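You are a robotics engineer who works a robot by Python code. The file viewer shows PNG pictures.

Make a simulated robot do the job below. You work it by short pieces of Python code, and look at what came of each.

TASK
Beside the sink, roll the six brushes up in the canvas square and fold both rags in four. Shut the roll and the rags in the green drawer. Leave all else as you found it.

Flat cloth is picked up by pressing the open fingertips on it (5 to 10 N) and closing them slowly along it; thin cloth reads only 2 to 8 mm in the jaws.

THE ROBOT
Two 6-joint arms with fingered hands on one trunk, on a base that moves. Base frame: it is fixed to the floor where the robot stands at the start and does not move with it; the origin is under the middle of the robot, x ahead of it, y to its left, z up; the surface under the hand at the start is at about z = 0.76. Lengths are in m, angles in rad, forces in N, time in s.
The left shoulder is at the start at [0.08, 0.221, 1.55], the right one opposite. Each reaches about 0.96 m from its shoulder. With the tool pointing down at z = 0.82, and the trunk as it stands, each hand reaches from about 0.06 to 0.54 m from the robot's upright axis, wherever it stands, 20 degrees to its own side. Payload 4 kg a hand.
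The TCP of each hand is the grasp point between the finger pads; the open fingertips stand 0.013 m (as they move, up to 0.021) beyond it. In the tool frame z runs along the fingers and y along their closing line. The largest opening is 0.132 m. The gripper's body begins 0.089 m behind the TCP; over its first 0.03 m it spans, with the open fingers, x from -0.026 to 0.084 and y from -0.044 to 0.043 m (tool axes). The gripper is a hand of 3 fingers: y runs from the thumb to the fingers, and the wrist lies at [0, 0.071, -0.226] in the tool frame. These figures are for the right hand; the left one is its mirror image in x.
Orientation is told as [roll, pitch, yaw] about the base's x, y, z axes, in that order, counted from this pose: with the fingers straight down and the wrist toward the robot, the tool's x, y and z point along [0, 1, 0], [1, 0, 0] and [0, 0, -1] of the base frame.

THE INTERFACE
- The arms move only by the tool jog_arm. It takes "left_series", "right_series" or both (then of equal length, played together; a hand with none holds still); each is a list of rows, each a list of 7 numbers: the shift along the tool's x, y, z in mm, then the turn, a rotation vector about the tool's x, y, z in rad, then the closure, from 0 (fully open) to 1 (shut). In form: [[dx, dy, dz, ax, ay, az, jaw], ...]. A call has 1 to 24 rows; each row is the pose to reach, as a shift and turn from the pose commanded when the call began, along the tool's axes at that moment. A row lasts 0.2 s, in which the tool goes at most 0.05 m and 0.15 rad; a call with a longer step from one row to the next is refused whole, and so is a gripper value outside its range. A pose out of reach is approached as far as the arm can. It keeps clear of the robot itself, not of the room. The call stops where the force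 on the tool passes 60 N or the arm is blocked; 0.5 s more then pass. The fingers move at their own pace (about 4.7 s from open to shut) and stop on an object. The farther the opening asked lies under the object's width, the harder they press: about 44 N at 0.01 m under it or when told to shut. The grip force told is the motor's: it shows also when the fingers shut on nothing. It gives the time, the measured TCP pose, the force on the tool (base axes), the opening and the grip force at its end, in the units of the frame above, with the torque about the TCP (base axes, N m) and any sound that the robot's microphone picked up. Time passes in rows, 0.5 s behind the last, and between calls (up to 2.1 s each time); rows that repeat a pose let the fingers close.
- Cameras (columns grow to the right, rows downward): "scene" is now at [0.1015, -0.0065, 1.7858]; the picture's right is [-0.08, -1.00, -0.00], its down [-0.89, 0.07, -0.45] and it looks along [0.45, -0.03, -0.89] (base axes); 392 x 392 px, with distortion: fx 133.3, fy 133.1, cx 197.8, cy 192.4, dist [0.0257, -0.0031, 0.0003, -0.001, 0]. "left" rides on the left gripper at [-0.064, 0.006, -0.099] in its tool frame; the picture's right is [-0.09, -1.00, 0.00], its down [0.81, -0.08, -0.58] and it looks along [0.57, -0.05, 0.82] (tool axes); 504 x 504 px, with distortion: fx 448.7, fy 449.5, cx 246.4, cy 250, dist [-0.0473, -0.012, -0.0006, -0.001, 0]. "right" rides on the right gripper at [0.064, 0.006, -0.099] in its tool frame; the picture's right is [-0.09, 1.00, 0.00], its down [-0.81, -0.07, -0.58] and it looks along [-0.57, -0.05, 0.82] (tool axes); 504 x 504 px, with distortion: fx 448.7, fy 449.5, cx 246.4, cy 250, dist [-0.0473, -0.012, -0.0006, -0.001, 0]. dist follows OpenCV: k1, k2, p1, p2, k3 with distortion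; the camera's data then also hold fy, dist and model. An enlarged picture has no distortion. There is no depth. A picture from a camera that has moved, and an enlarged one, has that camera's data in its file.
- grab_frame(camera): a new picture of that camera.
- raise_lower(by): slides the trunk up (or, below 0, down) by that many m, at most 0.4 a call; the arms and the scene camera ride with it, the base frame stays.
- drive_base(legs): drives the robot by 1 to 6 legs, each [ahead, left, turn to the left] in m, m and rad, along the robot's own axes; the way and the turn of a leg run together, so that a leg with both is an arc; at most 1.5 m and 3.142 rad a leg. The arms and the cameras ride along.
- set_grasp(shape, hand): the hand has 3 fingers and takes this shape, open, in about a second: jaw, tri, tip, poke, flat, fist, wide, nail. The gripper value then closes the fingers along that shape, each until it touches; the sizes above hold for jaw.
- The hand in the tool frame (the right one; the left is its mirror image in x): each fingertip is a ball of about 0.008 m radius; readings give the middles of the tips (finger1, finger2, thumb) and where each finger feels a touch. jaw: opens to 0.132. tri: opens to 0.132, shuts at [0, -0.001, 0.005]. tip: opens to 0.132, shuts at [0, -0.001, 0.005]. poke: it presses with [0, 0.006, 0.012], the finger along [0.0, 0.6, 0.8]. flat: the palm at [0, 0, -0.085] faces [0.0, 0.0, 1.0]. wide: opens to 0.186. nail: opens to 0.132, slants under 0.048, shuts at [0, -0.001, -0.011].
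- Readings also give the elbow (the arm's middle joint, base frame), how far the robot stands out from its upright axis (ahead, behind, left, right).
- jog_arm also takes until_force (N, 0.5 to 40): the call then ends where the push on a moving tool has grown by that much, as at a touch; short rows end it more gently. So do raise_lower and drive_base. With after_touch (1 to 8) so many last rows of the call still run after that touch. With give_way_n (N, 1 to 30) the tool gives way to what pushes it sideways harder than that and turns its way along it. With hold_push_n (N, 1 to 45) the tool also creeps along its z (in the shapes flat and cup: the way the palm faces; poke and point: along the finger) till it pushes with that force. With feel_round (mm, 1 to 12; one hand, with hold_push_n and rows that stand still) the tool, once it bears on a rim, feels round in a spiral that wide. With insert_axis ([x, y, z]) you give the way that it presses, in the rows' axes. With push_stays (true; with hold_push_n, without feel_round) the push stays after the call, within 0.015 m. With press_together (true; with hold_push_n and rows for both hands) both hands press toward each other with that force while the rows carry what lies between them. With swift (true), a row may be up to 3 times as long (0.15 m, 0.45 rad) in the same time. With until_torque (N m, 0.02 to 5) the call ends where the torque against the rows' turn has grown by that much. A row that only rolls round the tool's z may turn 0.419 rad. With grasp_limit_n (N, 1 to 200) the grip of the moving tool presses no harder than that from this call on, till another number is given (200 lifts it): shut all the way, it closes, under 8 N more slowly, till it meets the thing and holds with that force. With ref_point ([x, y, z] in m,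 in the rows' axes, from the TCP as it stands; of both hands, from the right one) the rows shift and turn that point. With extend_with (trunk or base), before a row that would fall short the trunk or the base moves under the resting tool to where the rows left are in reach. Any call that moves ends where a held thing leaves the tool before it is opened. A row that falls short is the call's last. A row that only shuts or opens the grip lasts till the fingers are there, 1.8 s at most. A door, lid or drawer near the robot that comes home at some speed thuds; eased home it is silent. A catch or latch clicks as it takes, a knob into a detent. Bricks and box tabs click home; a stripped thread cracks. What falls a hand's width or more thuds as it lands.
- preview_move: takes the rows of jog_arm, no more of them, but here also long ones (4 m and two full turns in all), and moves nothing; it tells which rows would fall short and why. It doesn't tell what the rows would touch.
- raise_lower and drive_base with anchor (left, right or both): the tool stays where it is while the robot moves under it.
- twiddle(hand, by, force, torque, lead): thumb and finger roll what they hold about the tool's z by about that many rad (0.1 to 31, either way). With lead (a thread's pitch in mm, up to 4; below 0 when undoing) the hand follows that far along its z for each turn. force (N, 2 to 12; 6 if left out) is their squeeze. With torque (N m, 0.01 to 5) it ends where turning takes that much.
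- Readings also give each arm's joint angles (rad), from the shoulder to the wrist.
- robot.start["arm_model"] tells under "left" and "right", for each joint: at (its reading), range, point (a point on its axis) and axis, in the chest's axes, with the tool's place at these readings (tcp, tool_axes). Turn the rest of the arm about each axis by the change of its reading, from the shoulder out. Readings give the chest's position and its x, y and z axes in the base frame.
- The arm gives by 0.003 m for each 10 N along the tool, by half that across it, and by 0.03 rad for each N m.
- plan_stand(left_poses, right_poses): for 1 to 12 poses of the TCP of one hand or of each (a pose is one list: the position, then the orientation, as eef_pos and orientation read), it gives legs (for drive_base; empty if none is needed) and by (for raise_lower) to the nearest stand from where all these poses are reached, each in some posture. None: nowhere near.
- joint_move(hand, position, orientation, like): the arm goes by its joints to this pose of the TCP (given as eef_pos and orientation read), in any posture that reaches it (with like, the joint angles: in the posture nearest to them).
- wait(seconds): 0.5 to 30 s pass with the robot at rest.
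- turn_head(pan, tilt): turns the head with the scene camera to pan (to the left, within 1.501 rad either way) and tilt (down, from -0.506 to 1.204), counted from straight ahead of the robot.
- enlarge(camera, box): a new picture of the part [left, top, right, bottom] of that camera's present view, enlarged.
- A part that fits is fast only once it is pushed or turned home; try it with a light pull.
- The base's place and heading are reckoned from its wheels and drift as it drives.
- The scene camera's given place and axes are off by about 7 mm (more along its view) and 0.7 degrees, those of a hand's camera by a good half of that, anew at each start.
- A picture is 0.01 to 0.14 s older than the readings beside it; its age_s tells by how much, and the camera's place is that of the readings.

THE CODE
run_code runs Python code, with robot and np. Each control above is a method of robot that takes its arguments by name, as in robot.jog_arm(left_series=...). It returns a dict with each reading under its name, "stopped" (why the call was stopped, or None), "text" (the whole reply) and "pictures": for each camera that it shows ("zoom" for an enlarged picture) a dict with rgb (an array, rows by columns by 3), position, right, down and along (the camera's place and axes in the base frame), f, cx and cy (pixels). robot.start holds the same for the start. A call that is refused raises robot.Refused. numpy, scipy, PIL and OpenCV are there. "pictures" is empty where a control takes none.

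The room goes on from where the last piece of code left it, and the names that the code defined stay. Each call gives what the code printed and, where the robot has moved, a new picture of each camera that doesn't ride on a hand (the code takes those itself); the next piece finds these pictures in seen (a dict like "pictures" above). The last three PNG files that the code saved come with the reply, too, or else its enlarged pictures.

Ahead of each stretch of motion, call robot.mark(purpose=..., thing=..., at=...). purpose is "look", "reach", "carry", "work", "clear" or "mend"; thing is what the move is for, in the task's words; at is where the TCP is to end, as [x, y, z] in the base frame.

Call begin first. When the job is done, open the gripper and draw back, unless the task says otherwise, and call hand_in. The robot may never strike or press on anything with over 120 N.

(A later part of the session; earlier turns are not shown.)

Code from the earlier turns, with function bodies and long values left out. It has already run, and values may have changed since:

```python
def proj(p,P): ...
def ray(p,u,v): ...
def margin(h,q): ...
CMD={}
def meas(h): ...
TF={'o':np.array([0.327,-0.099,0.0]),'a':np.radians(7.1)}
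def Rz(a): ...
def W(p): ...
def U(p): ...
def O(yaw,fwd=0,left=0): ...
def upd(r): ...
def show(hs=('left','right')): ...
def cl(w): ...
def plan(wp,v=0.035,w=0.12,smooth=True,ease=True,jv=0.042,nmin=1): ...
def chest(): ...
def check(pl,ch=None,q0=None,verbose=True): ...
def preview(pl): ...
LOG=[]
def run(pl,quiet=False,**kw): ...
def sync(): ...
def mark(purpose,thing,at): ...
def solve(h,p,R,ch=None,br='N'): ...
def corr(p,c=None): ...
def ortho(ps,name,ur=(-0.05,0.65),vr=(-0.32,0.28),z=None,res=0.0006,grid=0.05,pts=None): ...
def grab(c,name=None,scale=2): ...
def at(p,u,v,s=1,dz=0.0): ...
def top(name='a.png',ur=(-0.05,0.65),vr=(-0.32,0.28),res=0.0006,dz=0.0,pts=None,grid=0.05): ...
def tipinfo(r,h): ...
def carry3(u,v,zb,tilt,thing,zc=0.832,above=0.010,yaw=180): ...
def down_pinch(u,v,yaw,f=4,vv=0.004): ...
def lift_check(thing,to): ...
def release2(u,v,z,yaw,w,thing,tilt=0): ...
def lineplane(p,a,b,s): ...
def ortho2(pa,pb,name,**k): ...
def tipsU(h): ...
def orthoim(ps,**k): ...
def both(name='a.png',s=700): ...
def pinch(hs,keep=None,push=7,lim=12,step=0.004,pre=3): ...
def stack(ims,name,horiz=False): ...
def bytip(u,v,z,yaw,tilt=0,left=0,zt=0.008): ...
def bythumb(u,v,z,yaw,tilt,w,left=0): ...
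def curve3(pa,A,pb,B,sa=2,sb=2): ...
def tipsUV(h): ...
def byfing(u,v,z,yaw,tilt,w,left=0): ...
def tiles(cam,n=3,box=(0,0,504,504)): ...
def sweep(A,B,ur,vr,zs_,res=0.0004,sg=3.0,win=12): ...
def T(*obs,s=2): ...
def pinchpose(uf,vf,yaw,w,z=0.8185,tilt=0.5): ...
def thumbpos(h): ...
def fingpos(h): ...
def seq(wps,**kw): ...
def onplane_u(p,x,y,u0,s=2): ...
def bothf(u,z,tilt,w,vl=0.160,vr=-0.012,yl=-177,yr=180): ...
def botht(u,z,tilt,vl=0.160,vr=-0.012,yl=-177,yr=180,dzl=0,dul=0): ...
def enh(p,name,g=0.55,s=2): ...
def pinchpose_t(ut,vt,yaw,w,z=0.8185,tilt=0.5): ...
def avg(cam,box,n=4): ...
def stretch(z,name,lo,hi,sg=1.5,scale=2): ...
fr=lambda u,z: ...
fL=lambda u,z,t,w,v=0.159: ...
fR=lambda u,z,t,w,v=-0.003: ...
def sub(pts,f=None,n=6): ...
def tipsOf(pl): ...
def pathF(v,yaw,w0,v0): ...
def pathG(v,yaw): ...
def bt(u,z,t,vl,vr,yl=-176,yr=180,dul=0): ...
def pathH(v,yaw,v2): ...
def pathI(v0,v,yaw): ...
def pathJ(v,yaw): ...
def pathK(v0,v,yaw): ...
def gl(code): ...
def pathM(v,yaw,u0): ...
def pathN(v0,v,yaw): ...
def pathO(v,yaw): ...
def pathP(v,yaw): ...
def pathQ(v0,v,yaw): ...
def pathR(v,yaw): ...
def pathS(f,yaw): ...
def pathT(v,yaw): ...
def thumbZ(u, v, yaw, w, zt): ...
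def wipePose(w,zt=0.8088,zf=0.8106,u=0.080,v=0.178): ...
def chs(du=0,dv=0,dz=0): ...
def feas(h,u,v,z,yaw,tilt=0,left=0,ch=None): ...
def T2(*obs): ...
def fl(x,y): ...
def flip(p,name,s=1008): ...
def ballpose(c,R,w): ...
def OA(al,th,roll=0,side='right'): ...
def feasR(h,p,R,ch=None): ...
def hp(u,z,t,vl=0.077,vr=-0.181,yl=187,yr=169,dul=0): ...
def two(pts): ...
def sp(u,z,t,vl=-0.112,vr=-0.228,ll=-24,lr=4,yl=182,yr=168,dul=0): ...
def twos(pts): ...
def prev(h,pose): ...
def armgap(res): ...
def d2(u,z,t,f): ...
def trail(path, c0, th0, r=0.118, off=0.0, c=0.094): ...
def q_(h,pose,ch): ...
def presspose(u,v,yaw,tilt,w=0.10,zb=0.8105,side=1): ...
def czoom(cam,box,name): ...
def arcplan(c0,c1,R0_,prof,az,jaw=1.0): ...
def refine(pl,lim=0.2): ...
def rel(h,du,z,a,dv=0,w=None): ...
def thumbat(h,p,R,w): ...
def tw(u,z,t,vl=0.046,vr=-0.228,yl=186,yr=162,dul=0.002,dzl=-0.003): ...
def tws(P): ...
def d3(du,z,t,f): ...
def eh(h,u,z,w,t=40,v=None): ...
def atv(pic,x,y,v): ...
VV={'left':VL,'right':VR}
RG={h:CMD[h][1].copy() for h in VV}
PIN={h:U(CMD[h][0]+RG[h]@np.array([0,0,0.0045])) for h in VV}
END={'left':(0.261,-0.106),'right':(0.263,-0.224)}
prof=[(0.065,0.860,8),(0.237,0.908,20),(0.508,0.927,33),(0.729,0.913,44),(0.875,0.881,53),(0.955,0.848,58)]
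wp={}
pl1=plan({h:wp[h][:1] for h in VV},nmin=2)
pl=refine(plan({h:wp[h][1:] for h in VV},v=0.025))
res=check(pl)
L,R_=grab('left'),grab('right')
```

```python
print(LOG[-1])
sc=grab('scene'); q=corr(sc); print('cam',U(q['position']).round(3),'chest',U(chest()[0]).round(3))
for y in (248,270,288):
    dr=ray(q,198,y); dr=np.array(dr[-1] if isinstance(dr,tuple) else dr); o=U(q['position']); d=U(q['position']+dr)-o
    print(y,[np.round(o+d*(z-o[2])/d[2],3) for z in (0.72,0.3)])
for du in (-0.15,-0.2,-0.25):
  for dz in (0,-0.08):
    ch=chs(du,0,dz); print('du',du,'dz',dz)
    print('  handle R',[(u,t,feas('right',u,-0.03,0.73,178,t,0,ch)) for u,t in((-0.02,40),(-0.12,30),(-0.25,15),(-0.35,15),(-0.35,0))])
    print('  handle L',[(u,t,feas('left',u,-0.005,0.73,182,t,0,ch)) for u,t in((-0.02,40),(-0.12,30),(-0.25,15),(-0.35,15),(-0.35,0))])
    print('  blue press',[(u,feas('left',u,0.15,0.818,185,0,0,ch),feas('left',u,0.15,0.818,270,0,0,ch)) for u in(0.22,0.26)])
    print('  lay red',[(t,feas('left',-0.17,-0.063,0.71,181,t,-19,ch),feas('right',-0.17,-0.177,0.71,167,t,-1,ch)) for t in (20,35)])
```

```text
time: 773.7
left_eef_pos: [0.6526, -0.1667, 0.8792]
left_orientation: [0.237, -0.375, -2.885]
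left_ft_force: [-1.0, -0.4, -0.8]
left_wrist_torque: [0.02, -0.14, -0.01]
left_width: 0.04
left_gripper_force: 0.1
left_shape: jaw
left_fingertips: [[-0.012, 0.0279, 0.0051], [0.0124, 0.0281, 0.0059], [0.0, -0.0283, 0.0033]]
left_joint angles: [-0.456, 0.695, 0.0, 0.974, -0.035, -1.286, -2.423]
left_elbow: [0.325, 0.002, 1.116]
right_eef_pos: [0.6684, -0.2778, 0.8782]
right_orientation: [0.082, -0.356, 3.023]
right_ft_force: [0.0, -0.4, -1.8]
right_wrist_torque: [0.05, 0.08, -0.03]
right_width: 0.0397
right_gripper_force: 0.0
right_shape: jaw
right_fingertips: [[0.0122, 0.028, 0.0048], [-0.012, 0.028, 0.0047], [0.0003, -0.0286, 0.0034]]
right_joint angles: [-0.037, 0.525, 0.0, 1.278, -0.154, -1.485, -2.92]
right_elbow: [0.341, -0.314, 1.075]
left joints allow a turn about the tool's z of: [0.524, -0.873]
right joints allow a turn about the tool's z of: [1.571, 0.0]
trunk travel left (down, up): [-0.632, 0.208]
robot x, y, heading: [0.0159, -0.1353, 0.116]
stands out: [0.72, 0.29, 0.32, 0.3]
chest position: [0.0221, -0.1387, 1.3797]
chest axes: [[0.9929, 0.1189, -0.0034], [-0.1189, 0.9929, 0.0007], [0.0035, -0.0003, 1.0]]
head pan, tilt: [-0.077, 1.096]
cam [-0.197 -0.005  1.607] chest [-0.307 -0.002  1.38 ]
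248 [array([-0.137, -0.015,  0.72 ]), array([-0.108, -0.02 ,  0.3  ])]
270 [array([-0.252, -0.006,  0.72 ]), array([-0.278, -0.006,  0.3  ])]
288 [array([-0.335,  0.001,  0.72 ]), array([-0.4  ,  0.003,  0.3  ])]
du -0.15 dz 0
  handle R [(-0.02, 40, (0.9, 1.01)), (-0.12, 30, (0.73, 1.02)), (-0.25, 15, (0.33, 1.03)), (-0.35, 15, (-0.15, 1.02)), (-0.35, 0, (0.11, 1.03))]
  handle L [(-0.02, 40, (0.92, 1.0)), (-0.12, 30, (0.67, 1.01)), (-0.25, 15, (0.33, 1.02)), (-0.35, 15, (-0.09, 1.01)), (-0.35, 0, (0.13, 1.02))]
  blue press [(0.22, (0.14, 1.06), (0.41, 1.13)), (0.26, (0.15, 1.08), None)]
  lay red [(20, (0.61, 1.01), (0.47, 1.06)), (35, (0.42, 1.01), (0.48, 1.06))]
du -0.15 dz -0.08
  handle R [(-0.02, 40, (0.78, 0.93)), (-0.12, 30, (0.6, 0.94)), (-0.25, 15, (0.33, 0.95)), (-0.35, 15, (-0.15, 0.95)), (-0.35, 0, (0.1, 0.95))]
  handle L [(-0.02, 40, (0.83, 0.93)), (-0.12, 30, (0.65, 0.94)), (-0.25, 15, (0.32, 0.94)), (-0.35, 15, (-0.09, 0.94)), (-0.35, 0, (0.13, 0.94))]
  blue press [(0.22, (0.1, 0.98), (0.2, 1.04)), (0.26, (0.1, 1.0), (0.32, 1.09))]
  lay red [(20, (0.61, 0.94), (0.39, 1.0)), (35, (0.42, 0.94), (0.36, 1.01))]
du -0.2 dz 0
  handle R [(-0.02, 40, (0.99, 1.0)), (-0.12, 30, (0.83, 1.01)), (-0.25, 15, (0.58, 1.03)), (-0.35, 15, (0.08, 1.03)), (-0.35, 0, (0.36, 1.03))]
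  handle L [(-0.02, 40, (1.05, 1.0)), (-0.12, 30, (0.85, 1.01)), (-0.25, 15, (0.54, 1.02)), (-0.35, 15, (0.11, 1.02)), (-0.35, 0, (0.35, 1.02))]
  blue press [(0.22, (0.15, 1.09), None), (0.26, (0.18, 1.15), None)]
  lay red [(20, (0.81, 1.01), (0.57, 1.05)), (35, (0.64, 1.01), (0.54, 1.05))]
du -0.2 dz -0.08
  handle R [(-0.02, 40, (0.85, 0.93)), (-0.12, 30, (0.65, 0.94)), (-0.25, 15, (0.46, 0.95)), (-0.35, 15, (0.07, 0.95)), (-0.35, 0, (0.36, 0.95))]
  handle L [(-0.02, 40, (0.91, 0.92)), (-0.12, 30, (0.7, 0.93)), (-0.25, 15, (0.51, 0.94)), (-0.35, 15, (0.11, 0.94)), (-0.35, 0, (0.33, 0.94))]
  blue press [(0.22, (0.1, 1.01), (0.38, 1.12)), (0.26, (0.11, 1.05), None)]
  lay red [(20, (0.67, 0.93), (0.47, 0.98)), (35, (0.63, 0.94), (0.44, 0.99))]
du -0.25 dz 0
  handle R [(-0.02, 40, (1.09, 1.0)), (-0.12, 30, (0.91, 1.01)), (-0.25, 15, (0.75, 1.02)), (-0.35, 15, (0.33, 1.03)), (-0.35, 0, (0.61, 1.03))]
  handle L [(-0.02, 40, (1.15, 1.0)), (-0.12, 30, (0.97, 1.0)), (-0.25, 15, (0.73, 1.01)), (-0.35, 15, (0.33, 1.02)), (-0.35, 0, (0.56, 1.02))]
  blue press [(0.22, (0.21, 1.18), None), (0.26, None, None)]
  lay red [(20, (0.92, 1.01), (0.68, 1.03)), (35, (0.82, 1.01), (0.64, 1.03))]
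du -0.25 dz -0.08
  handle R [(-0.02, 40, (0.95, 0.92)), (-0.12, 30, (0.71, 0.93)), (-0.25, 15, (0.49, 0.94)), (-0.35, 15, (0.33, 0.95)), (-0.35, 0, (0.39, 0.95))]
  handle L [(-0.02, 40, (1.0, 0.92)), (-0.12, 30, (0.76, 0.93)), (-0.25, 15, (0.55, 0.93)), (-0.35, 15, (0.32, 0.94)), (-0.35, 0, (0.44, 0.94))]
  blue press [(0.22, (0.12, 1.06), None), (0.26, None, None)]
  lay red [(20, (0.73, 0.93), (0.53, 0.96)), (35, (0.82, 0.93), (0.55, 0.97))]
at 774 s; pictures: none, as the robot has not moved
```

```python
zs0=top(None,ur=(-0.08,0.62))
mark('clear','green drawer',meas('right')[0]+W([-0.19,0,0])-W([0,0,0]))
r=upd(robot.drive_base(legs=[[-0.19,0,0]])); print(r['text']); sync(); show()
L,R_=grab('left'),grab('right'); zs=top('c.png',ur=(-0.12,0.62),res=0.0007)
ortho([L],'a.png',ur=(-0.06,0.3),vr=(-0.34,0.05),res=0.0004); ortho([R_],'b.png',ur=(-0.06,0.3),vr=(-0.3,0.2),res=0.0005)
```

```text
time: 776.1
left_eef_pos: [0.4614, -0.191, 0.8787]
left_orientation: [0.237, -0.375, -2.887]
left_ft_force: [-1.0, 0.4, -0.5]
left_wrist_torque: [-0.08, -0.14, 0.01]
left_width: 0.04
left_gripper_force: 0.1
left_shape: jaw
left_fingertips: [[-0.012, 0.0279, 0.0051], [0.0124, 0.0281, 0.0059], [0.0, -0.0283, 0.0033]]
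left_joint angles: [-0.454, 0.695, 0.0, 0.974, -0.035, -1.286, -2.423]
left_elbow: [0.133, -0.022, 1.116]
right_eef_pos: [0.4769, -0.3023, 0.8779]
right_orientation: [0.082, -0.358, 3.019]
right_ft_force: [0.0, 0.4, -1.5]
right_wrist_torque: [-0.06, 0.05, 0.0]
right_width: 0.0397
right_gripper_force: 0.0
right_shape: jaw
right_fingertips: [[0.0122, 0.028, 0.0048], [-0.012, 0.028, 0.0047], [0.0003, -0.0286, 0.0034]]
right_joint angles: [-0.037, 0.527, 0.0, 1.276, -0.154, -1.485, -2.92]
right_elbow: [0.149, -0.337, 1.075]
trunk travel left (down, up): [-0.632, 0.208]
robot x, y, heading: [-0.1737, -0.1602, 0.113]
stands out: [0.72, 0.29, 0.32, 0.3]
chest position: [-0.1688, -0.1614, 1.3797]
chest axes: [[0.9932, 0.1163, -0.0042], [-0.1163, 0.9932, 0.0007], [0.0043, -0.0003, 1.0]]
head pan, tilt: [-0.077, 1.096]
left uvz [ 0.122  -0.1079  0.8787] rpy [  13.6  -21.5 -172.5] F [-1.0, 0.4, -0.5] w 0.04 g 0.1 q [-0.454, 0.695, 0.0, 0.974, -0.035, -1.286, -2.423]
right uvz [ 0.1236 -0.2203  0.8779] rpy [  4.7 -20.5 165.9] F [0.0, 0.4, -1.5] w 0.0397 g 0.0 q [-0.037, 0.527, 0.0, 1.276, -0.154, -1.485, -2.92]
t 776.1 stopped None chest [-0.1688, -0.1614, 1.3797]
at 776 s; pictures: scene, c.png, a.png, b.png
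```

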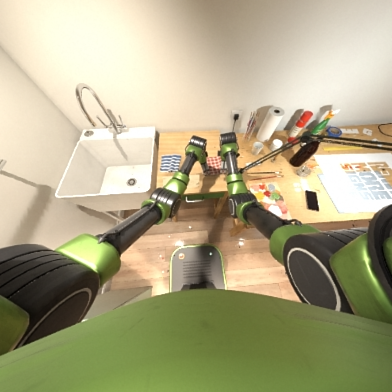

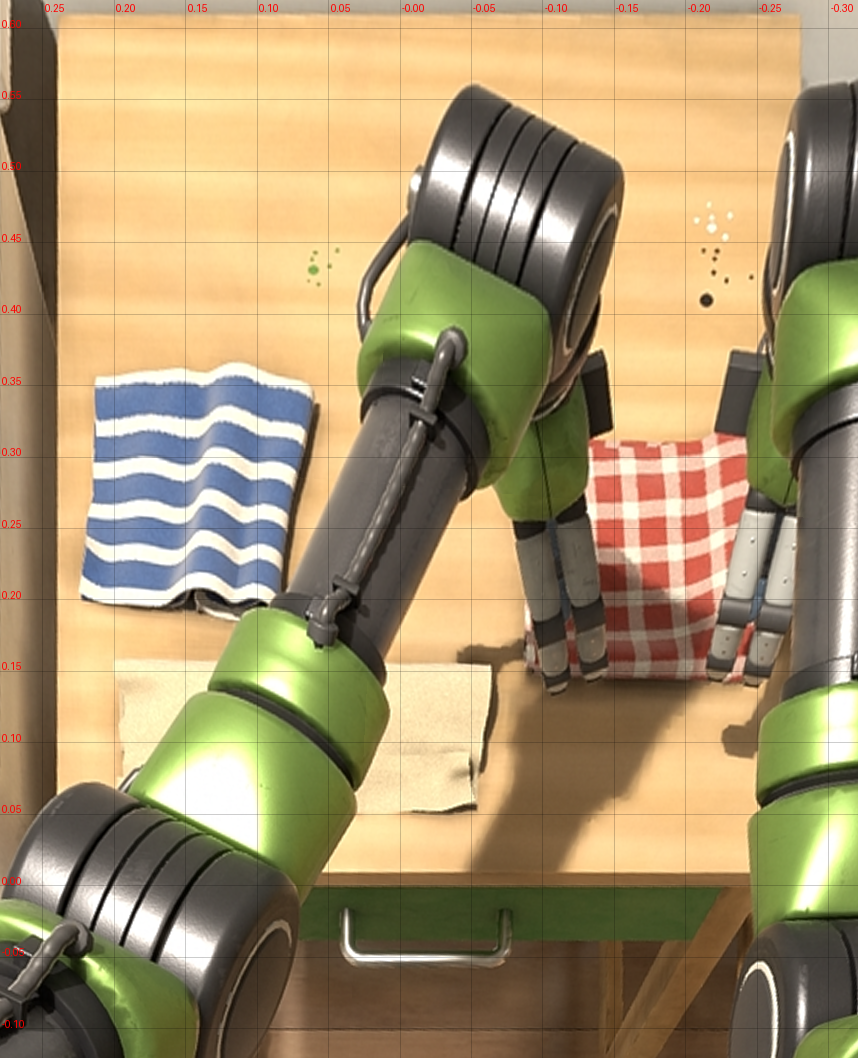

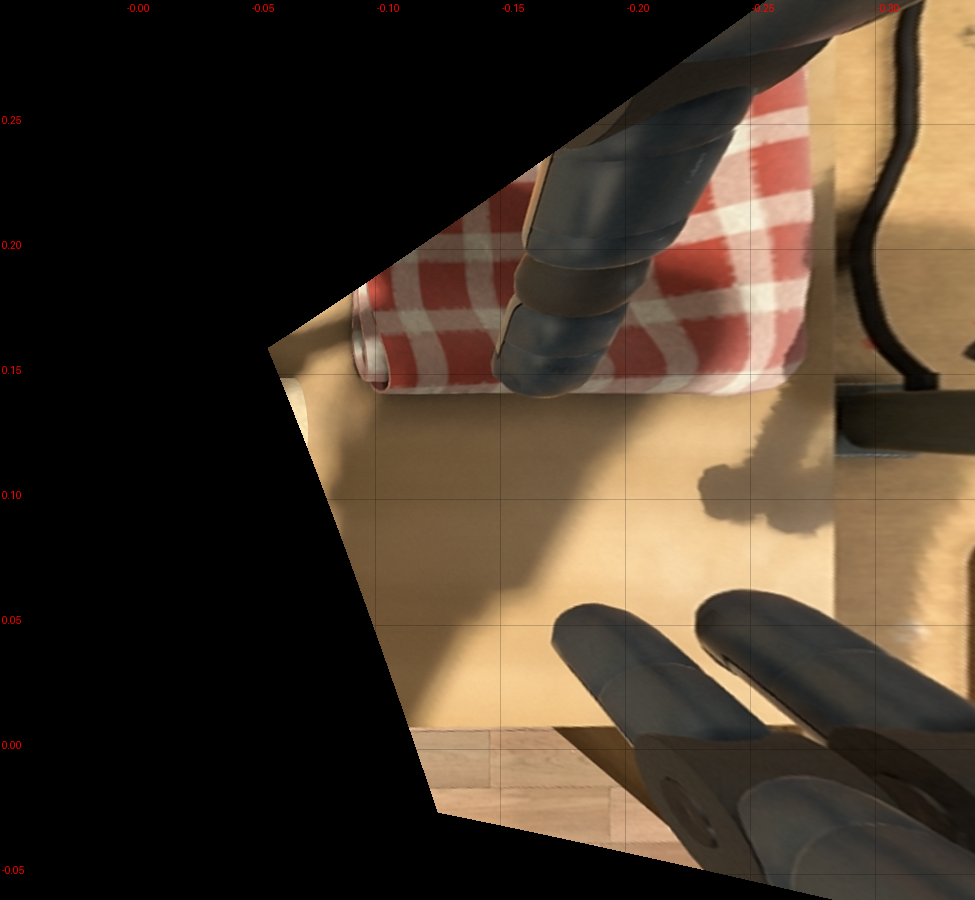

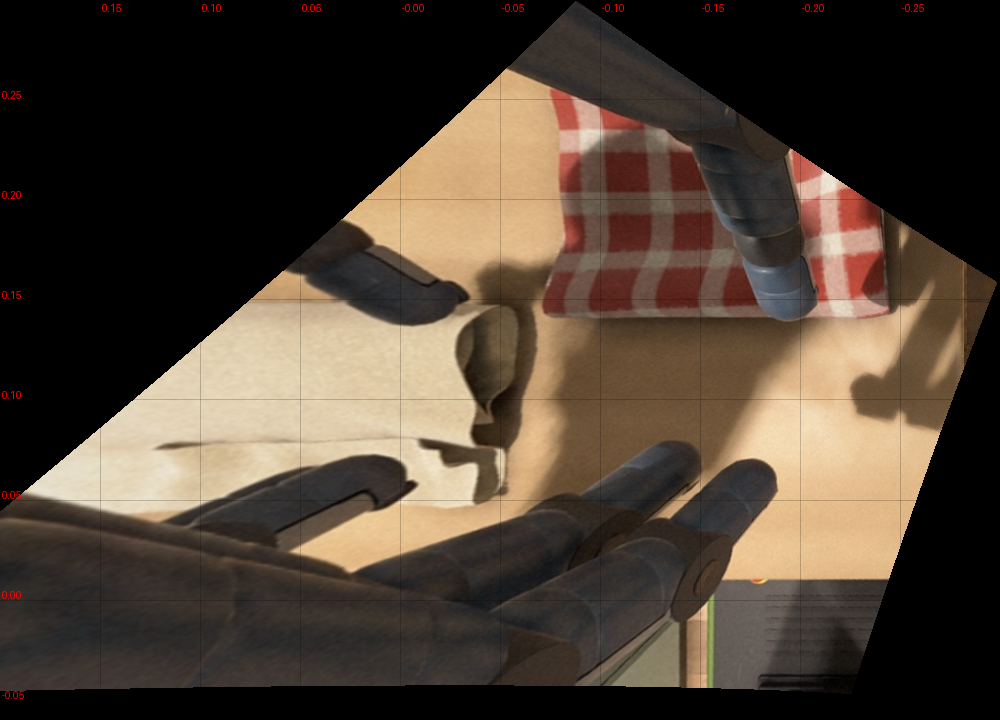

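```python
print(TF)
TF['o']=np.array(TF['o'],float)+Rz(TF['a'])@np.array([-0.002,-0.003,0]); print(TF)
show()
def hpose(u,t,w,v=-0.022,z=0.730,back=0.0,yaw=179):
    R=O(yaw,t,0); return (W([u,v,z])+R[:,2]*(0.003-back),R,cl(w))
wp={'right':[(W([0.03,-0.17,0.89]),O(170,5,0),cl(0.04)),(W([-0.06,-0.07,0.845]),O(176,30,0),cl(0.038)),hpose(-0.02,40,0.036,back=0.055)],
    'left':[(W([0.09,-0.02,0.905]),O(186,-8,-8),cl(0.05)),(W([0.07,0.06,0.90]),O(186,5,0),cl(0.06)),(W([0.065,0.08,0.885]),O(186,10,0),cl(0.07))]}
pl=refine(plan(wp)); res=check(pl); print(armgap(res)); print(preview(pl)['text'] if len(pl['left'])<=24 else len(pl['left']))
```

```text
{'o': array([ 0.327, -0.099,  0.   ]), 'a': np.float64(0.12391837689159739)}
{'o': array([ 0.32538614, -0.1022242 ,  0.        ]), 'a': np.float64(0.12391837689159739)}
left uvz [ 0.124  -0.1049  0.8787] rpy [  13.6  -21.5 -172.5] F [-1.0, 0.4, -0.5] w 0.04 g 0.1 q [-0.454, 0.695, 0.0, 0.974, -0.035, -1.286, -2.423]
right uvz [ 0.1256 -0.2173  0.8779] rpy [  4.7 -20.5 165.9] F [0.0, 0.4, -1.5] w 0.0397 g 0.0 q [-0.037, 0.527, 0.0, 1.276, -0.154, -1.485, -2.92]
t 776.1 stopped None chest [-0.1688, -0.1614, 1.3797]
right 17 rows; maxerr 0.0002 bad [] maxdq 0.18 minmargin 0.08 qend [-0.86 -0.27  0.    1.63 -1.53 -0.85 -1.42] elbow zmin 1.00
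left 17 rows; maxerr 0.0001 bad [] maxdq 0.14 minmargin 0.35 qend [-0.37  0.09  0.    1.84 -0.39 -1.15 -2.64] elbow zmin 1.01
min wrist dist 0.156
0.134
every row is in reach
left fingertips at the last pose, as now bent (base frame): [[0.351, -0.009, 0.875], [0.356, -0.032, 0.875], [0.408, -0.008, 0.886]]
right fingertips at the last pose, as now bent (base frame): [[0.258, -0.145, 0.748], [0.255, -0.121, 0.748], [0.299, -0.128, 0.786]]
every row is in reach
left fingertips at the last pose, as now bent (base frame): [[0.351, -0.009, 0.875], [0.356, -0.032, 0.875], [0.408, -0.008, 0.886]]
right fingertips at the last pose, as now bent (base frame): [[0.258, -0.145, 0.748], [0.255, -0.121, 0.748], [0.299, -0.128, 0.786]]
at 776 s; pictures: scene
```

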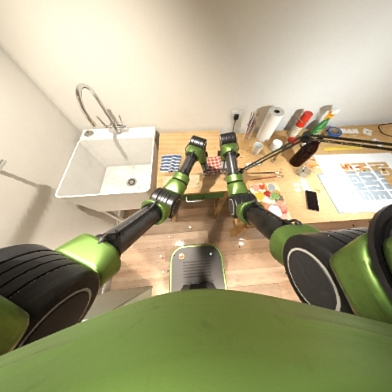

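```python
mark('reach','green drawer',wp['right'][-1][0])
r=run(pl)
L,R_=grab('left'),grab('right'); flip(L,'a.png'); flip(R_,'b.png'); zs=top('c.png',ur=(-0.12,0.42))
```

```text
left joints allow a turn about the tool's z of: [0.175, -1.396] | right joints allow a turn about the tool's z of: [5.061, -0.698]
right uvz [-0.0534 -0.0221  0.7702] rpy [ -1.1  40.1 178.4] F [-1.0, 2.7, 0.9] w 0.0368 g 0.0 q [-0.864, -0.274, 0.0, 1.628, -1.531, -0.853, -1.415]
left uvz [0.0638 0.0812 0.8861] rpy [   1.    10.1 -174.1] F [0.0, 0.4, 0.5] w 0.0691 g 0.0 q [-0.372, 0.089, 0.0, 1.848, -0.387, -1.147, -2.641]
t 780.9 stopped None chest [-0.1726, -0.161, 1.3797]
at 781 s; pictures: scene, a.png, b.png, c.png
```

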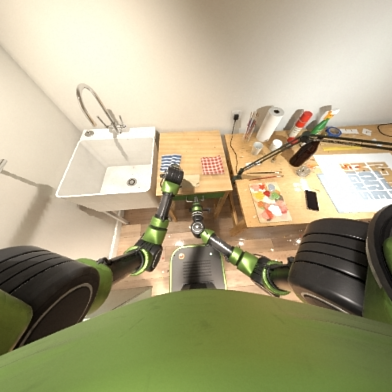

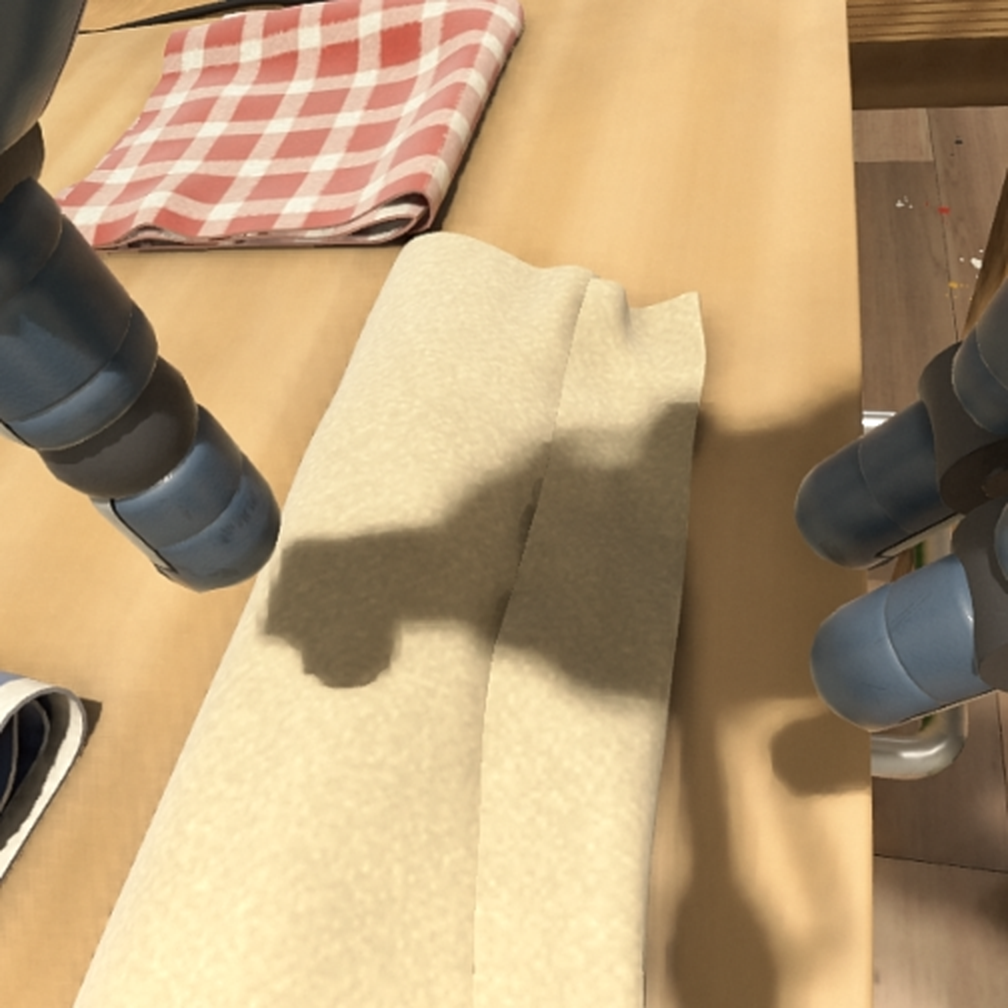

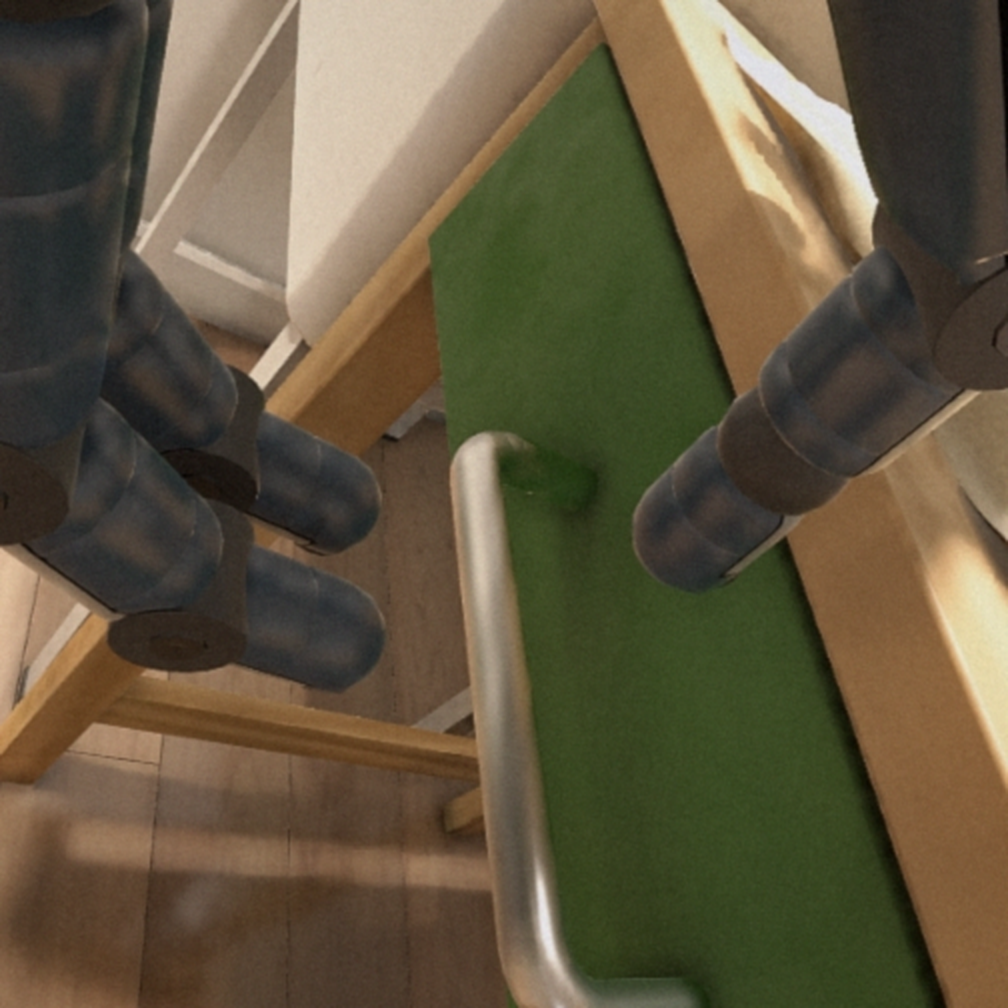

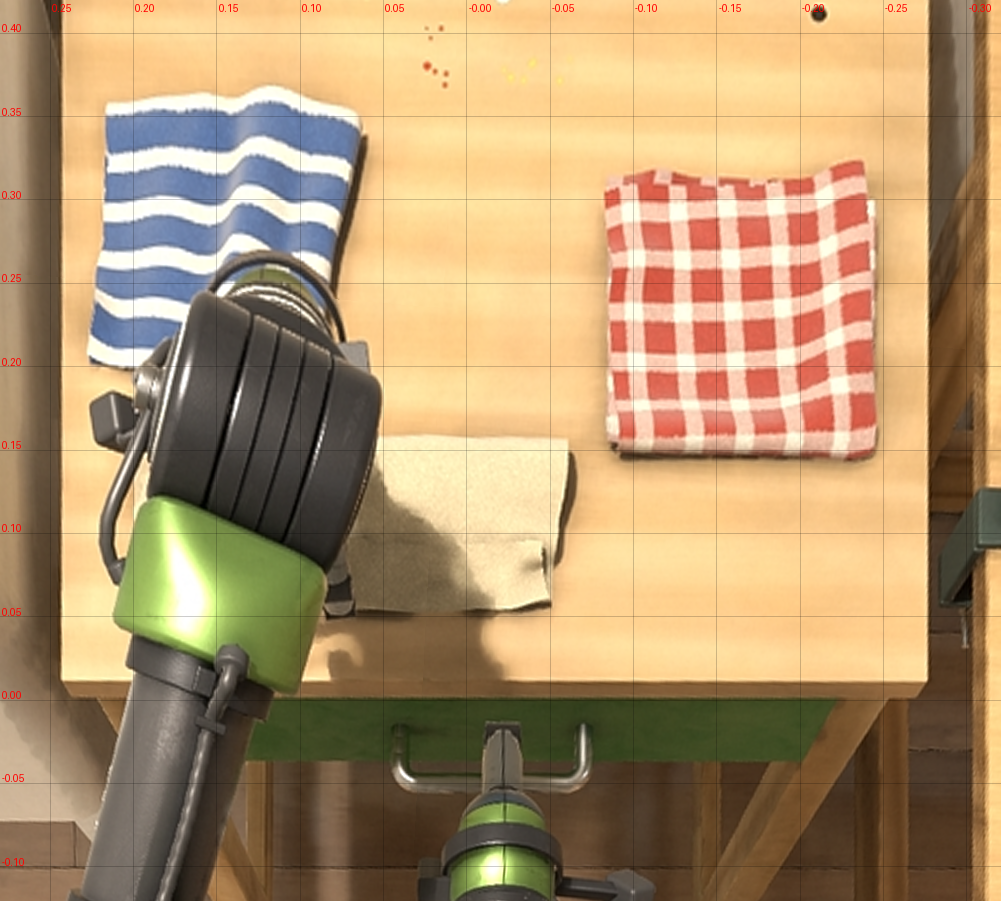

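```python
print(T2((R_,*fl(480,455),2),(L,*fl(943,752),2)))
for v in (0.03,-0.02,-0.06):
    x=proj(corr(R_),np.array([W([-0.02,v,0.73])]))[0]; print(v,1007-x*2)
    x=proj(corr(L),np.array([W([-0.02,v,0.73])]))[0]; print(v,1007-x*2)
print(atv(R_,*fl(492,600),-0.005), atv(R_,*fl(510,780),-0.045))
# face corner points
print('face lower-left', atv(R_,*fl(430,238),0.195), 'upper-left',atv(R_,*fl(605,43),0.195))
```

```text
(array([-0.0175,  0.0377,  0.7272]), [[-0.2, -0.1], [-0.2, -0.1]])
0.03 [483.43904691 472.11611012]
0.03 [953.99250308 723.42060456]
-0.02 [509.51604344 676.83828004]
-0.02 [943.59793179 570.73916971]
-0.06 [537.45907954 894.20036273]
-0.06 [935.91030663 468.77588747]
[-0.0236 -0.005   0.7318] [-0.0317 -0.045   0.7395]
face lower-left [0.0165 0.195  0.6779] upper-left [0.0171 0.195  0.7747]
at 781 s; pictures: none, as the robot has not moved
```

```python
wp={'right':[hpose(-0.0195,40,0.032,z=0.729,back=0.012),hpose(-0.0195,40,0.026,z=0.729)]}
pl=plan(wp,v=0.025); pl['right']+= [hpose(-0.0195,40,0.0,z=0.729)]*2
check(pl)
mark('reach','green drawer',wp['right'][-1][0])
r=run(pl,grasp_limit_n=35); tipinfo(r,'right')
R_=grab('right'); flip(R_,'b.png')
```

```text
right 6 rows; maxerr 0.0001 bad [] maxdq 0.10 minmargin 0.90 qend [-0.76 -0.16  0.    1.39 -1.68 -0.75 -1.25] elbow zmin 1.00
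!! off right 0.0065 0.003
right joints allow a turn about the tool's z of: [5.236, -0.698]
right uvz [-0.0158 -0.0233  0.7206] rpy [ -1.   40.1 178.5] F [4.0, 3.7, -9.3] w 0.0029 g 35.1 q [-0.766, -0.161, 0.0, 1.375, -1.698, -0.764, -1.218]
t 784.0 stopped None chest [-0.1699, -0.1605, 1.3796]
right tips z-ZT [-0.0841, -0.0832, -0.0782] tool [[0.0125, 0.0036, 0.0029], [-0.0117, 0.0041, 0.0017], [0.0005, 0.0019, -0.0032]] touch [[0.0093, 0.0078, -0.0052], [-0.0084, 0.0089, -0.006], [0.0005, 0.0034, -0.0038]] meanF [5.66, 4.17, -7.66]
at 784 s; pictures: scene, b.png
```

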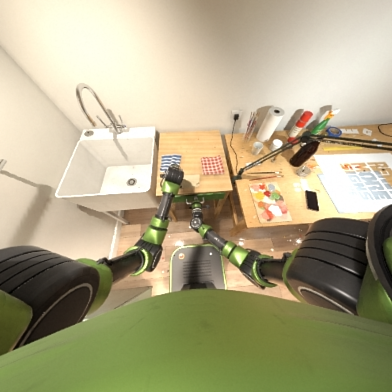

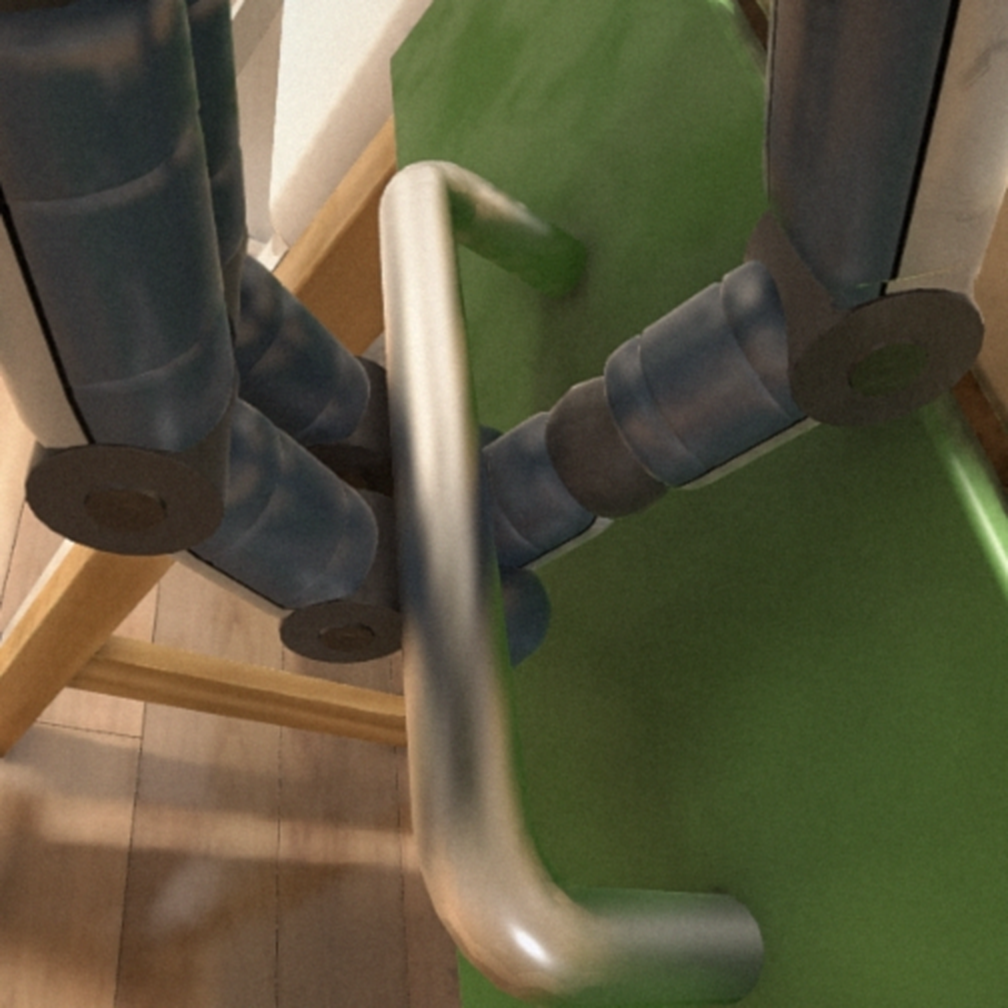

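```python
p_,R__,_=hpose(-0.0195,40,0.0,z=0.729); CMD['right']=(p_,R__)
BAR=np.array([0,0.004,-0.0125])
def barpose(u,t,v=-0.023,z=0.7278,j=1.0,left=0):
    R=O(179,t,left); return (W([u,v,z])-R@BAR,R,j)
print(U(meas('right')[0]+meas('right')[1]@BAR))
print([j['range'] for j in robot.start['arm_model']['right']['joints']] if 'joints' in robot.start['arm_model']['right'] else robot.start['arm_model']['right'])
for t in (32,27,22):
    for u in (-0.25,-0.28,-0.31,-0.34,-0.37):
        p,R,_=barpose(u,t); q=solve('right',p,R,None)
        print(t,u,None if q is None else (np.round(q,2),round(margin('right',q),2)), U(p+R@np.array([0,0.071,-0.226])).round(3))
```

```text
[-0.02690017 -0.02322308  0.72758228]
{'at': [0.32079, 0.59324, 0.0, 0.75817, -0.22637, -2.01341, -0.34854], 'range': [[-1.8675, 1.8675], [-1.15192, 2.16421], [0.0, 0.0], [0.03491, 2.56563], [-2.86234, 2.86234], [-2.00713, 2.00713], [-3.00197, 3.00197]], 'point': [[0.0757, -0.2196, 0.1041], [0.0759, -0.2197, 0.0005], [0.1359, -0.2396, -0.0926], [0.3055, -0.2959, -0.2885], [0.3992, -0.327, -0.3491], [0.6147, -0.3986, -0.3991], [0.5699, -0.3987, -0.4529]], 'axis': [[0.0026, -0.0007, -1.0], [-0.3153, -0.949, -0.0001], [0.0, 0.0, 0.0], [-0.3153, -0.949, -0.0001], [0.9268, -0.3079, -0.215], [-0.2615, -0.94, 0.219], [-0.6406, -0.0008, -0.7679]], 'slides': [False, False, False, False, False, False, False], 'tcp': [0.5447, -0.3988, -0.6249], 'tool_axes': [[-0.0008, 1.0, -0.0003], [1.0, 0.0008, 0.0029], [0.0029, -0.0003, -1.0]]}
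32 -0.25 (array([-1.54, -0.42,  0.  ,  1.65, -1.28, -1.45, -1.25]), np.float64(0.32)) [-0.42  -0.022  0.873]
32 -0.28 (array([-1.7 , -0.41,  0.  ,  1.65, -1.23, -1.59, -1.2 ]), np.float64(0.17)) [-0.45  -0.022  0.873]
32 -0.31 (array([-1.84, -0.4 ,  0.  ,  1.64, -1.18, -1.72, -1.16]), np.float64(0.02)) [-0.48  -0.022  0.873]
32 -0.34 (array([-1.98, -0.37,  0.  ,  1.62, -1.13, -1.84, -1.11]), np.float64(-0.11)) [-0.51  -0.022  0.873]
32 -0.37 (array([-2.1 , -0.34,  0.  ,  1.6 , -1.07, -1.95, -1.06]), np.float64(-0.24)) [-0.54  -0.022  0.873]
27 -0.25 (array([-1.48, -0.43,  0.  ,  1.7 , -1.21, -1.38, -1.32]), np.float64(0.39)) [-0.407 -0.022  0.888]
27 -0.28 (array([-1.63, -0.43,  0.  ,  1.7 , -1.17, -1.51, -1.26]), np.float64(0.24)) [-0.437 -0.022  0.888]
27 -0.31 (array([-1.78, -0.42,  0.  ,  1.7 , -1.13, -1.65, -1.21]), np.float64(0.09)) [-0.467 -0.022  0.888]
27 -0.34 (array([-1.92, -0.4 ,  0.  ,  1.68, -1.08, -1.77, -1.15]), np.float64(-0.06)) [-0.497 -0.022  0.888]
27 -0.37 (array([-2.05, -0.37,  0.  ,  1.66, -1.03, -1.88, -1.1 ]), np.float64(-0.18)) [-0.527 -0.022  0.888]
22 -0.25 (array([-1.4 , -0.44,  0.  ,  1.75, -1.12, -1.31, -1.4 ]), np.float64(0.46)) [-0.392 -0.022  0.901]
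22 -0.28 (array([-1.56, -0.44,  0.  ,  1.75, -1.1 , -1.44, -1.34]), np.float64(0.31)) [-0.422 -0.022  0.901]
22 -0.31 (array([-1.71, -0.44,  0.  ,  1.75, -1.06, -1.57, -1.27]), np.float64(0.16)) [-0.452 -0.022  0.901]
22 -0.34 (array([-1.86, -0.42,  0.  ,  1.74, -1.02, -1.7 , -1.2 ]), np.float64(0.01)) [-0.482 -0.022  0.901]
22 -0.37 (array([-1.99, -0.4 ,  0.  ,  1.72, -0.98, -1.81, -1.14]), np.float64(-0.12)) [-0.512 -0.022  0.901]
at 784 s; pictures: none, as the robot has not moved
```

```python
wp={'right':[barpose(-0.045,39.5),barpose(-0.25,29)]}
pl=refine(plan(wp,v=0.022)); res=check(pl); print([U(o[3]).round(2) for o in res['right'][::4]]); print(preview(pl)['text'])
mark('work','green drawer',wp['right'][-1][0])
r=run(pl); tipinfo(r,'right')
R_=grab('right'); flip(R_,'b.png'); zs=top('c.png',ur=(-0.4,0.2),vr=(-0.33,0.3),res=0.0007,dz=-0.03)
```

```text
right 12 rows; maxerr 0.0001 bad [] maxdq 0.09 minmargin 0.36 qend [-1.51 -0.42  0.    1.68 -1.24 -1.41 -1.29] elbow zmin 1.00
[array([-0.45, -0.24,  1.  ]), array([-0.47, -0.28,  1.01]), array([-0.46, -0.32,  1.02])]
every row is in reach
right fingertips at the last pose, as now bent (base frame): [[0.089, -0.167, 0.714], [0.085, -0.143, 0.715], [0.086, -0.155, 0.72]]
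every row is in reach
right fingertips at the last pose, as now bent (base frame): [[0.089, -0.167, 0.714], [0.085, -0.143, 0.715], [0.086, -0.155, 0.72]]
right joints allow a turn about the tool's z of: [4.712, -1.047]
right uvz [-0.2376 -0.0244  0.7164] rpy [ -0.5  30.5 178.7] F [6.3, 2.8, -1.8] w 0.0 g 34.9 q [-1.527, -0.412, 0.0, 1.656, -1.26, -1.431, -1.264]
t 787.0 stopped None chest [-0.1715, -0.1612, 1.3796]
right tips z-ZT [-0.0861, -0.0858, -0.0826] tool [[0.0121, 0.0015, 0.0019], [-0.0115, 0.001, 0.0021], [-0.0001, 0.0015, -0.0021]] touch [None, None, [0.0002, 0.0014, -0.0055]] meanF None
at 787 s; pictures: scene, b.png, c.png
```

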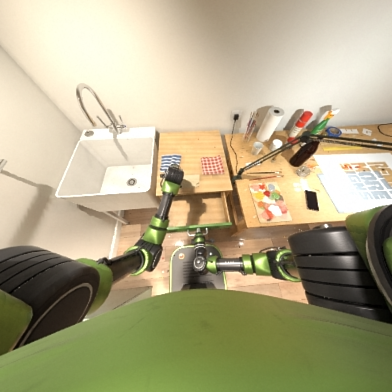

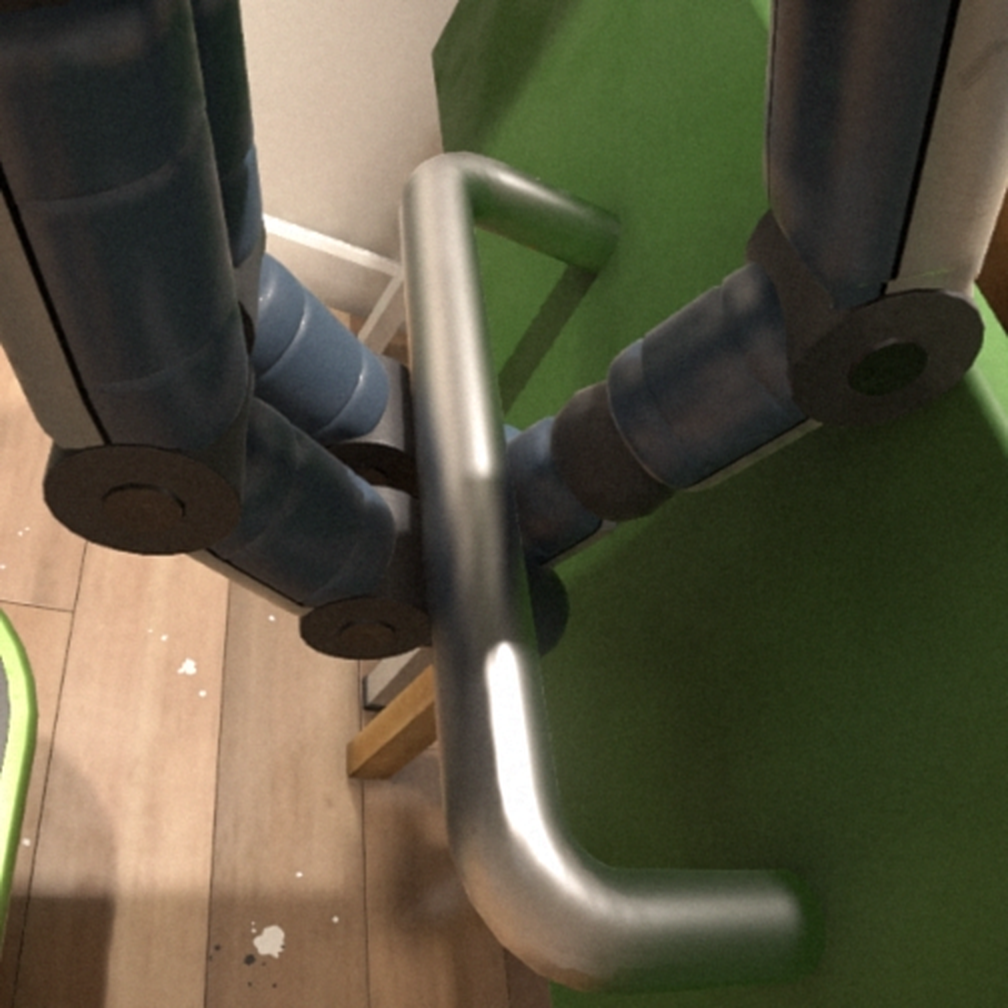

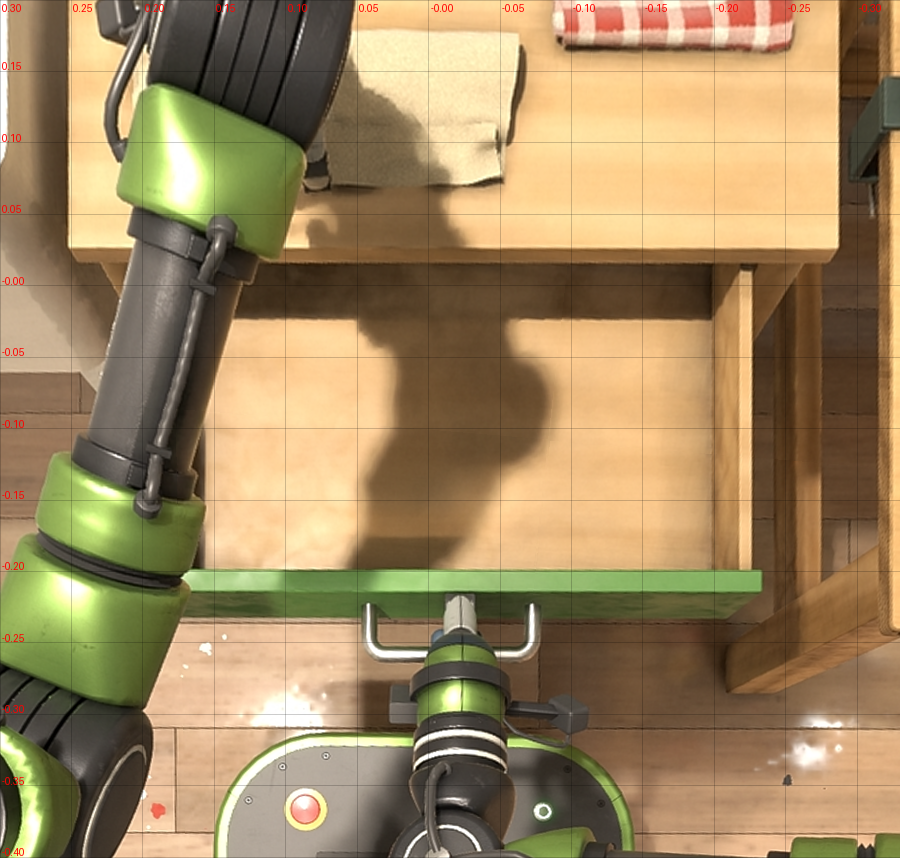

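```python
for du in (0,-0.05,-0.07):
  for dz in (0,-0.06,-0.12):
    ch=chs(du,0,dz); print('du',du,'dz',dz,'blue N',[(u,feas('left',u,0.15,0.818,190,0,0,ch)) for u in(0.235,0.255)],'blue 270',[(t,feas('left',0.245,0.15,0.818,270,t,0,ch)) for t in(15,25,35)],'red',feas('right',0.21,-0.163,0.818,168,0,0,ch))
zs=top('c.png',ur=(-0.3,0.1),vr=(-0.3,0.25),res=0.0006,dz=-0.114)
```

```text
du 0 dz 0 blue N [(0.235, (0.29, 1.1)), (0.255, (0.31, 1.13))] blue 270 [(15, (0.44, 1.16)), (25, (0.68, 1.1)), (35, (0.76, 1.07))] red (0.28, 1.08)
du 0 dz -0.06 blue N [(0.235, (0.23, 1.04)), (0.255, (0.24, 1.06))] blue 270 [(15, (0.48, 1.07)), (25, (0.54, 1.03)), (35, (0.64, 1.01))] red (0.23, 1.02)
du 0 dz -0.12 blue N [(0.235, (0.19, 0.98)), (0.255, (0.2, 1.0))] blue 270 [(15, (0.34, 1.01)), (25, (0.42, 0.98)), (35, (0.52, 0.95))] red (0.19, 0.97)
du -0.05 dz 0 blue N [(0.235, None), (0.255, None)] blue 270 [(15, None), (25, None), (35, (0.46, 1.14))] red (0.33, 1.14)
du -0.05 dz -0.06 blue N [(0.235, (0.27, 1.1)), (0.255, (0.33, 1.15))] blue 270 [(15, None), (25, (0.6, 1.1)), (35, (0.73, 1.05))] red (0.25, 1.06)
du -0.05 dz -0.12 blue N [(0.235, (0.21, 1.03)), (0.255, (0.23, 1.06))] blue 270 [(15, (0.51, 1.09)), (25, (0.53, 1.03)), (35, (0.61, 0.99))] red (0.21, 1.01)
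du -0.07 dz 0 blue N [(0.235, None), (0.255, None)] blue 270 [(15, None), (25, None), (35, None)] red None
du -0.07 dz -0.06 blue N [(0.235, (0.33, 1.15)), (0.255, None)] blue 270 [(15, None), (25, None), (35, (0.65, 1.08))] red (0.27, 1.09)
du -0.07 dz -0.12 blue N [(0.235, (0.23, 1.06)), (0.255, (0.27, 1.11))] blue 270 [(15, None), (25, (0.6, 1.05)), (35, (0.66, 1.01))] red (0.22, 1.03)
at 787 s; pictures: c.png
```

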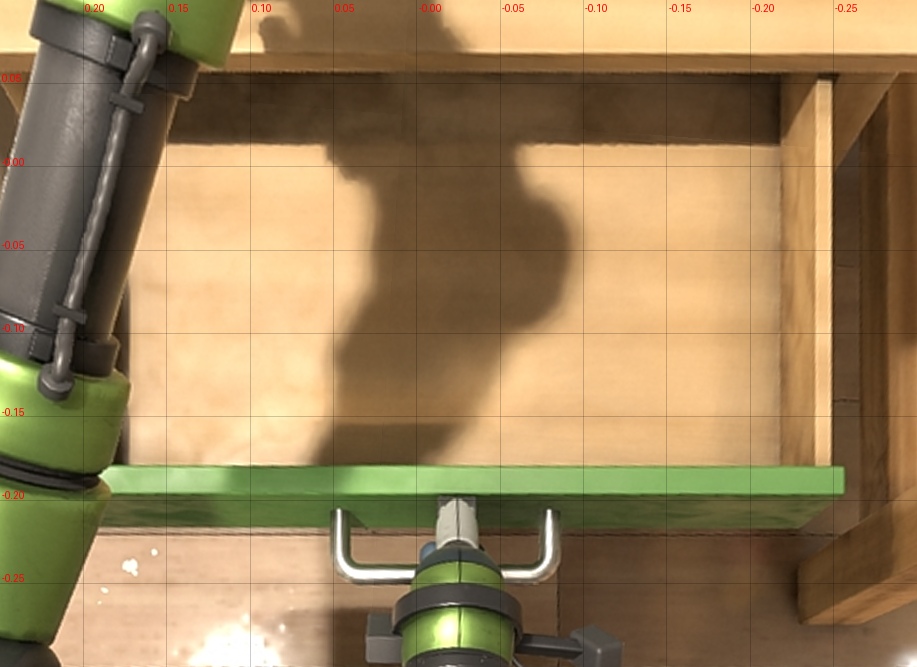

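```python
wp={'right':[barpose(-0.292,31)]}
pl=plan(wp,v=0.012); check(pl)
mark('work','green drawer',barpose(-0.352,31)[0])
r=run(pl,until_force=12)
if not r['stopped']:
    c0={h:(CMD[h][0].copy(),CMD[h][1].copy()) for h in CMD}; m0={h:meas(h) for h in CMD}
    r=upd(robot.drive_base(legs=[[-0.06,0,0]],until_force=12)); print(r['stopped'],r['robot x, y, heading']); 
    for h in CMD: CMD[h]=(c0[h][0]+meas(h)[0]-m0[h][0],meas(h)[1]@m0[h][1].T@c0[h][1])
    show()
R_=grab('right'); flip(R_,'b.png'); zs=top('c.png',ur=(-0.4,0.42),vr=(-0.33,0.3),res=0.0008)
```

```text
right 5 rows; maxerr 0.0001 bad [] maxdq 0.06 minmargin 0.12 qend [-1.75 -0.41  0.    1.66 -1.2  -1.63 -1.2 ] elbow zmin 1.02
right joints allow a turn about the tool's z of: [0.873, -1.396]
right uvz [-0.2795 -0.0244  0.7162] rpy [ -0.8  31.3 178.8] F [6.4, 3.4, -0.2] w 0.0 g 34.7 q [-1.751, -0.405, 0.0, 1.644, -1.204, -1.63, -1.185]
t 789.1 stopped None chest [-0.1716, -0.1611, 1.3797]
None [-0.2321, -0.1682, 0.115]
left uvz [0.0048 0.0802 0.8853] rpy [   1.    10.  -174.1] F [0.1, 0.4, -0.4] w 0.0691 g 0.0 q [-0.374, 0.089, 0.0, 1.847, -0.389, -1.145, -2.639]
right uvz [-0.3405 -0.0244  0.7163] rpy [ -0.7  31.4 178.7] F [2.2, 2.0, -1.0] w 0.0 g 35.1 q [-1.756, -0.405, 0.0, 1.642, -1.203, -1.635, -1.183]
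t 792.0 stopped None chest [-0.2313, -0.1682, 1.3796]
at 792 s; pictures: scene, b.png, c.png
```

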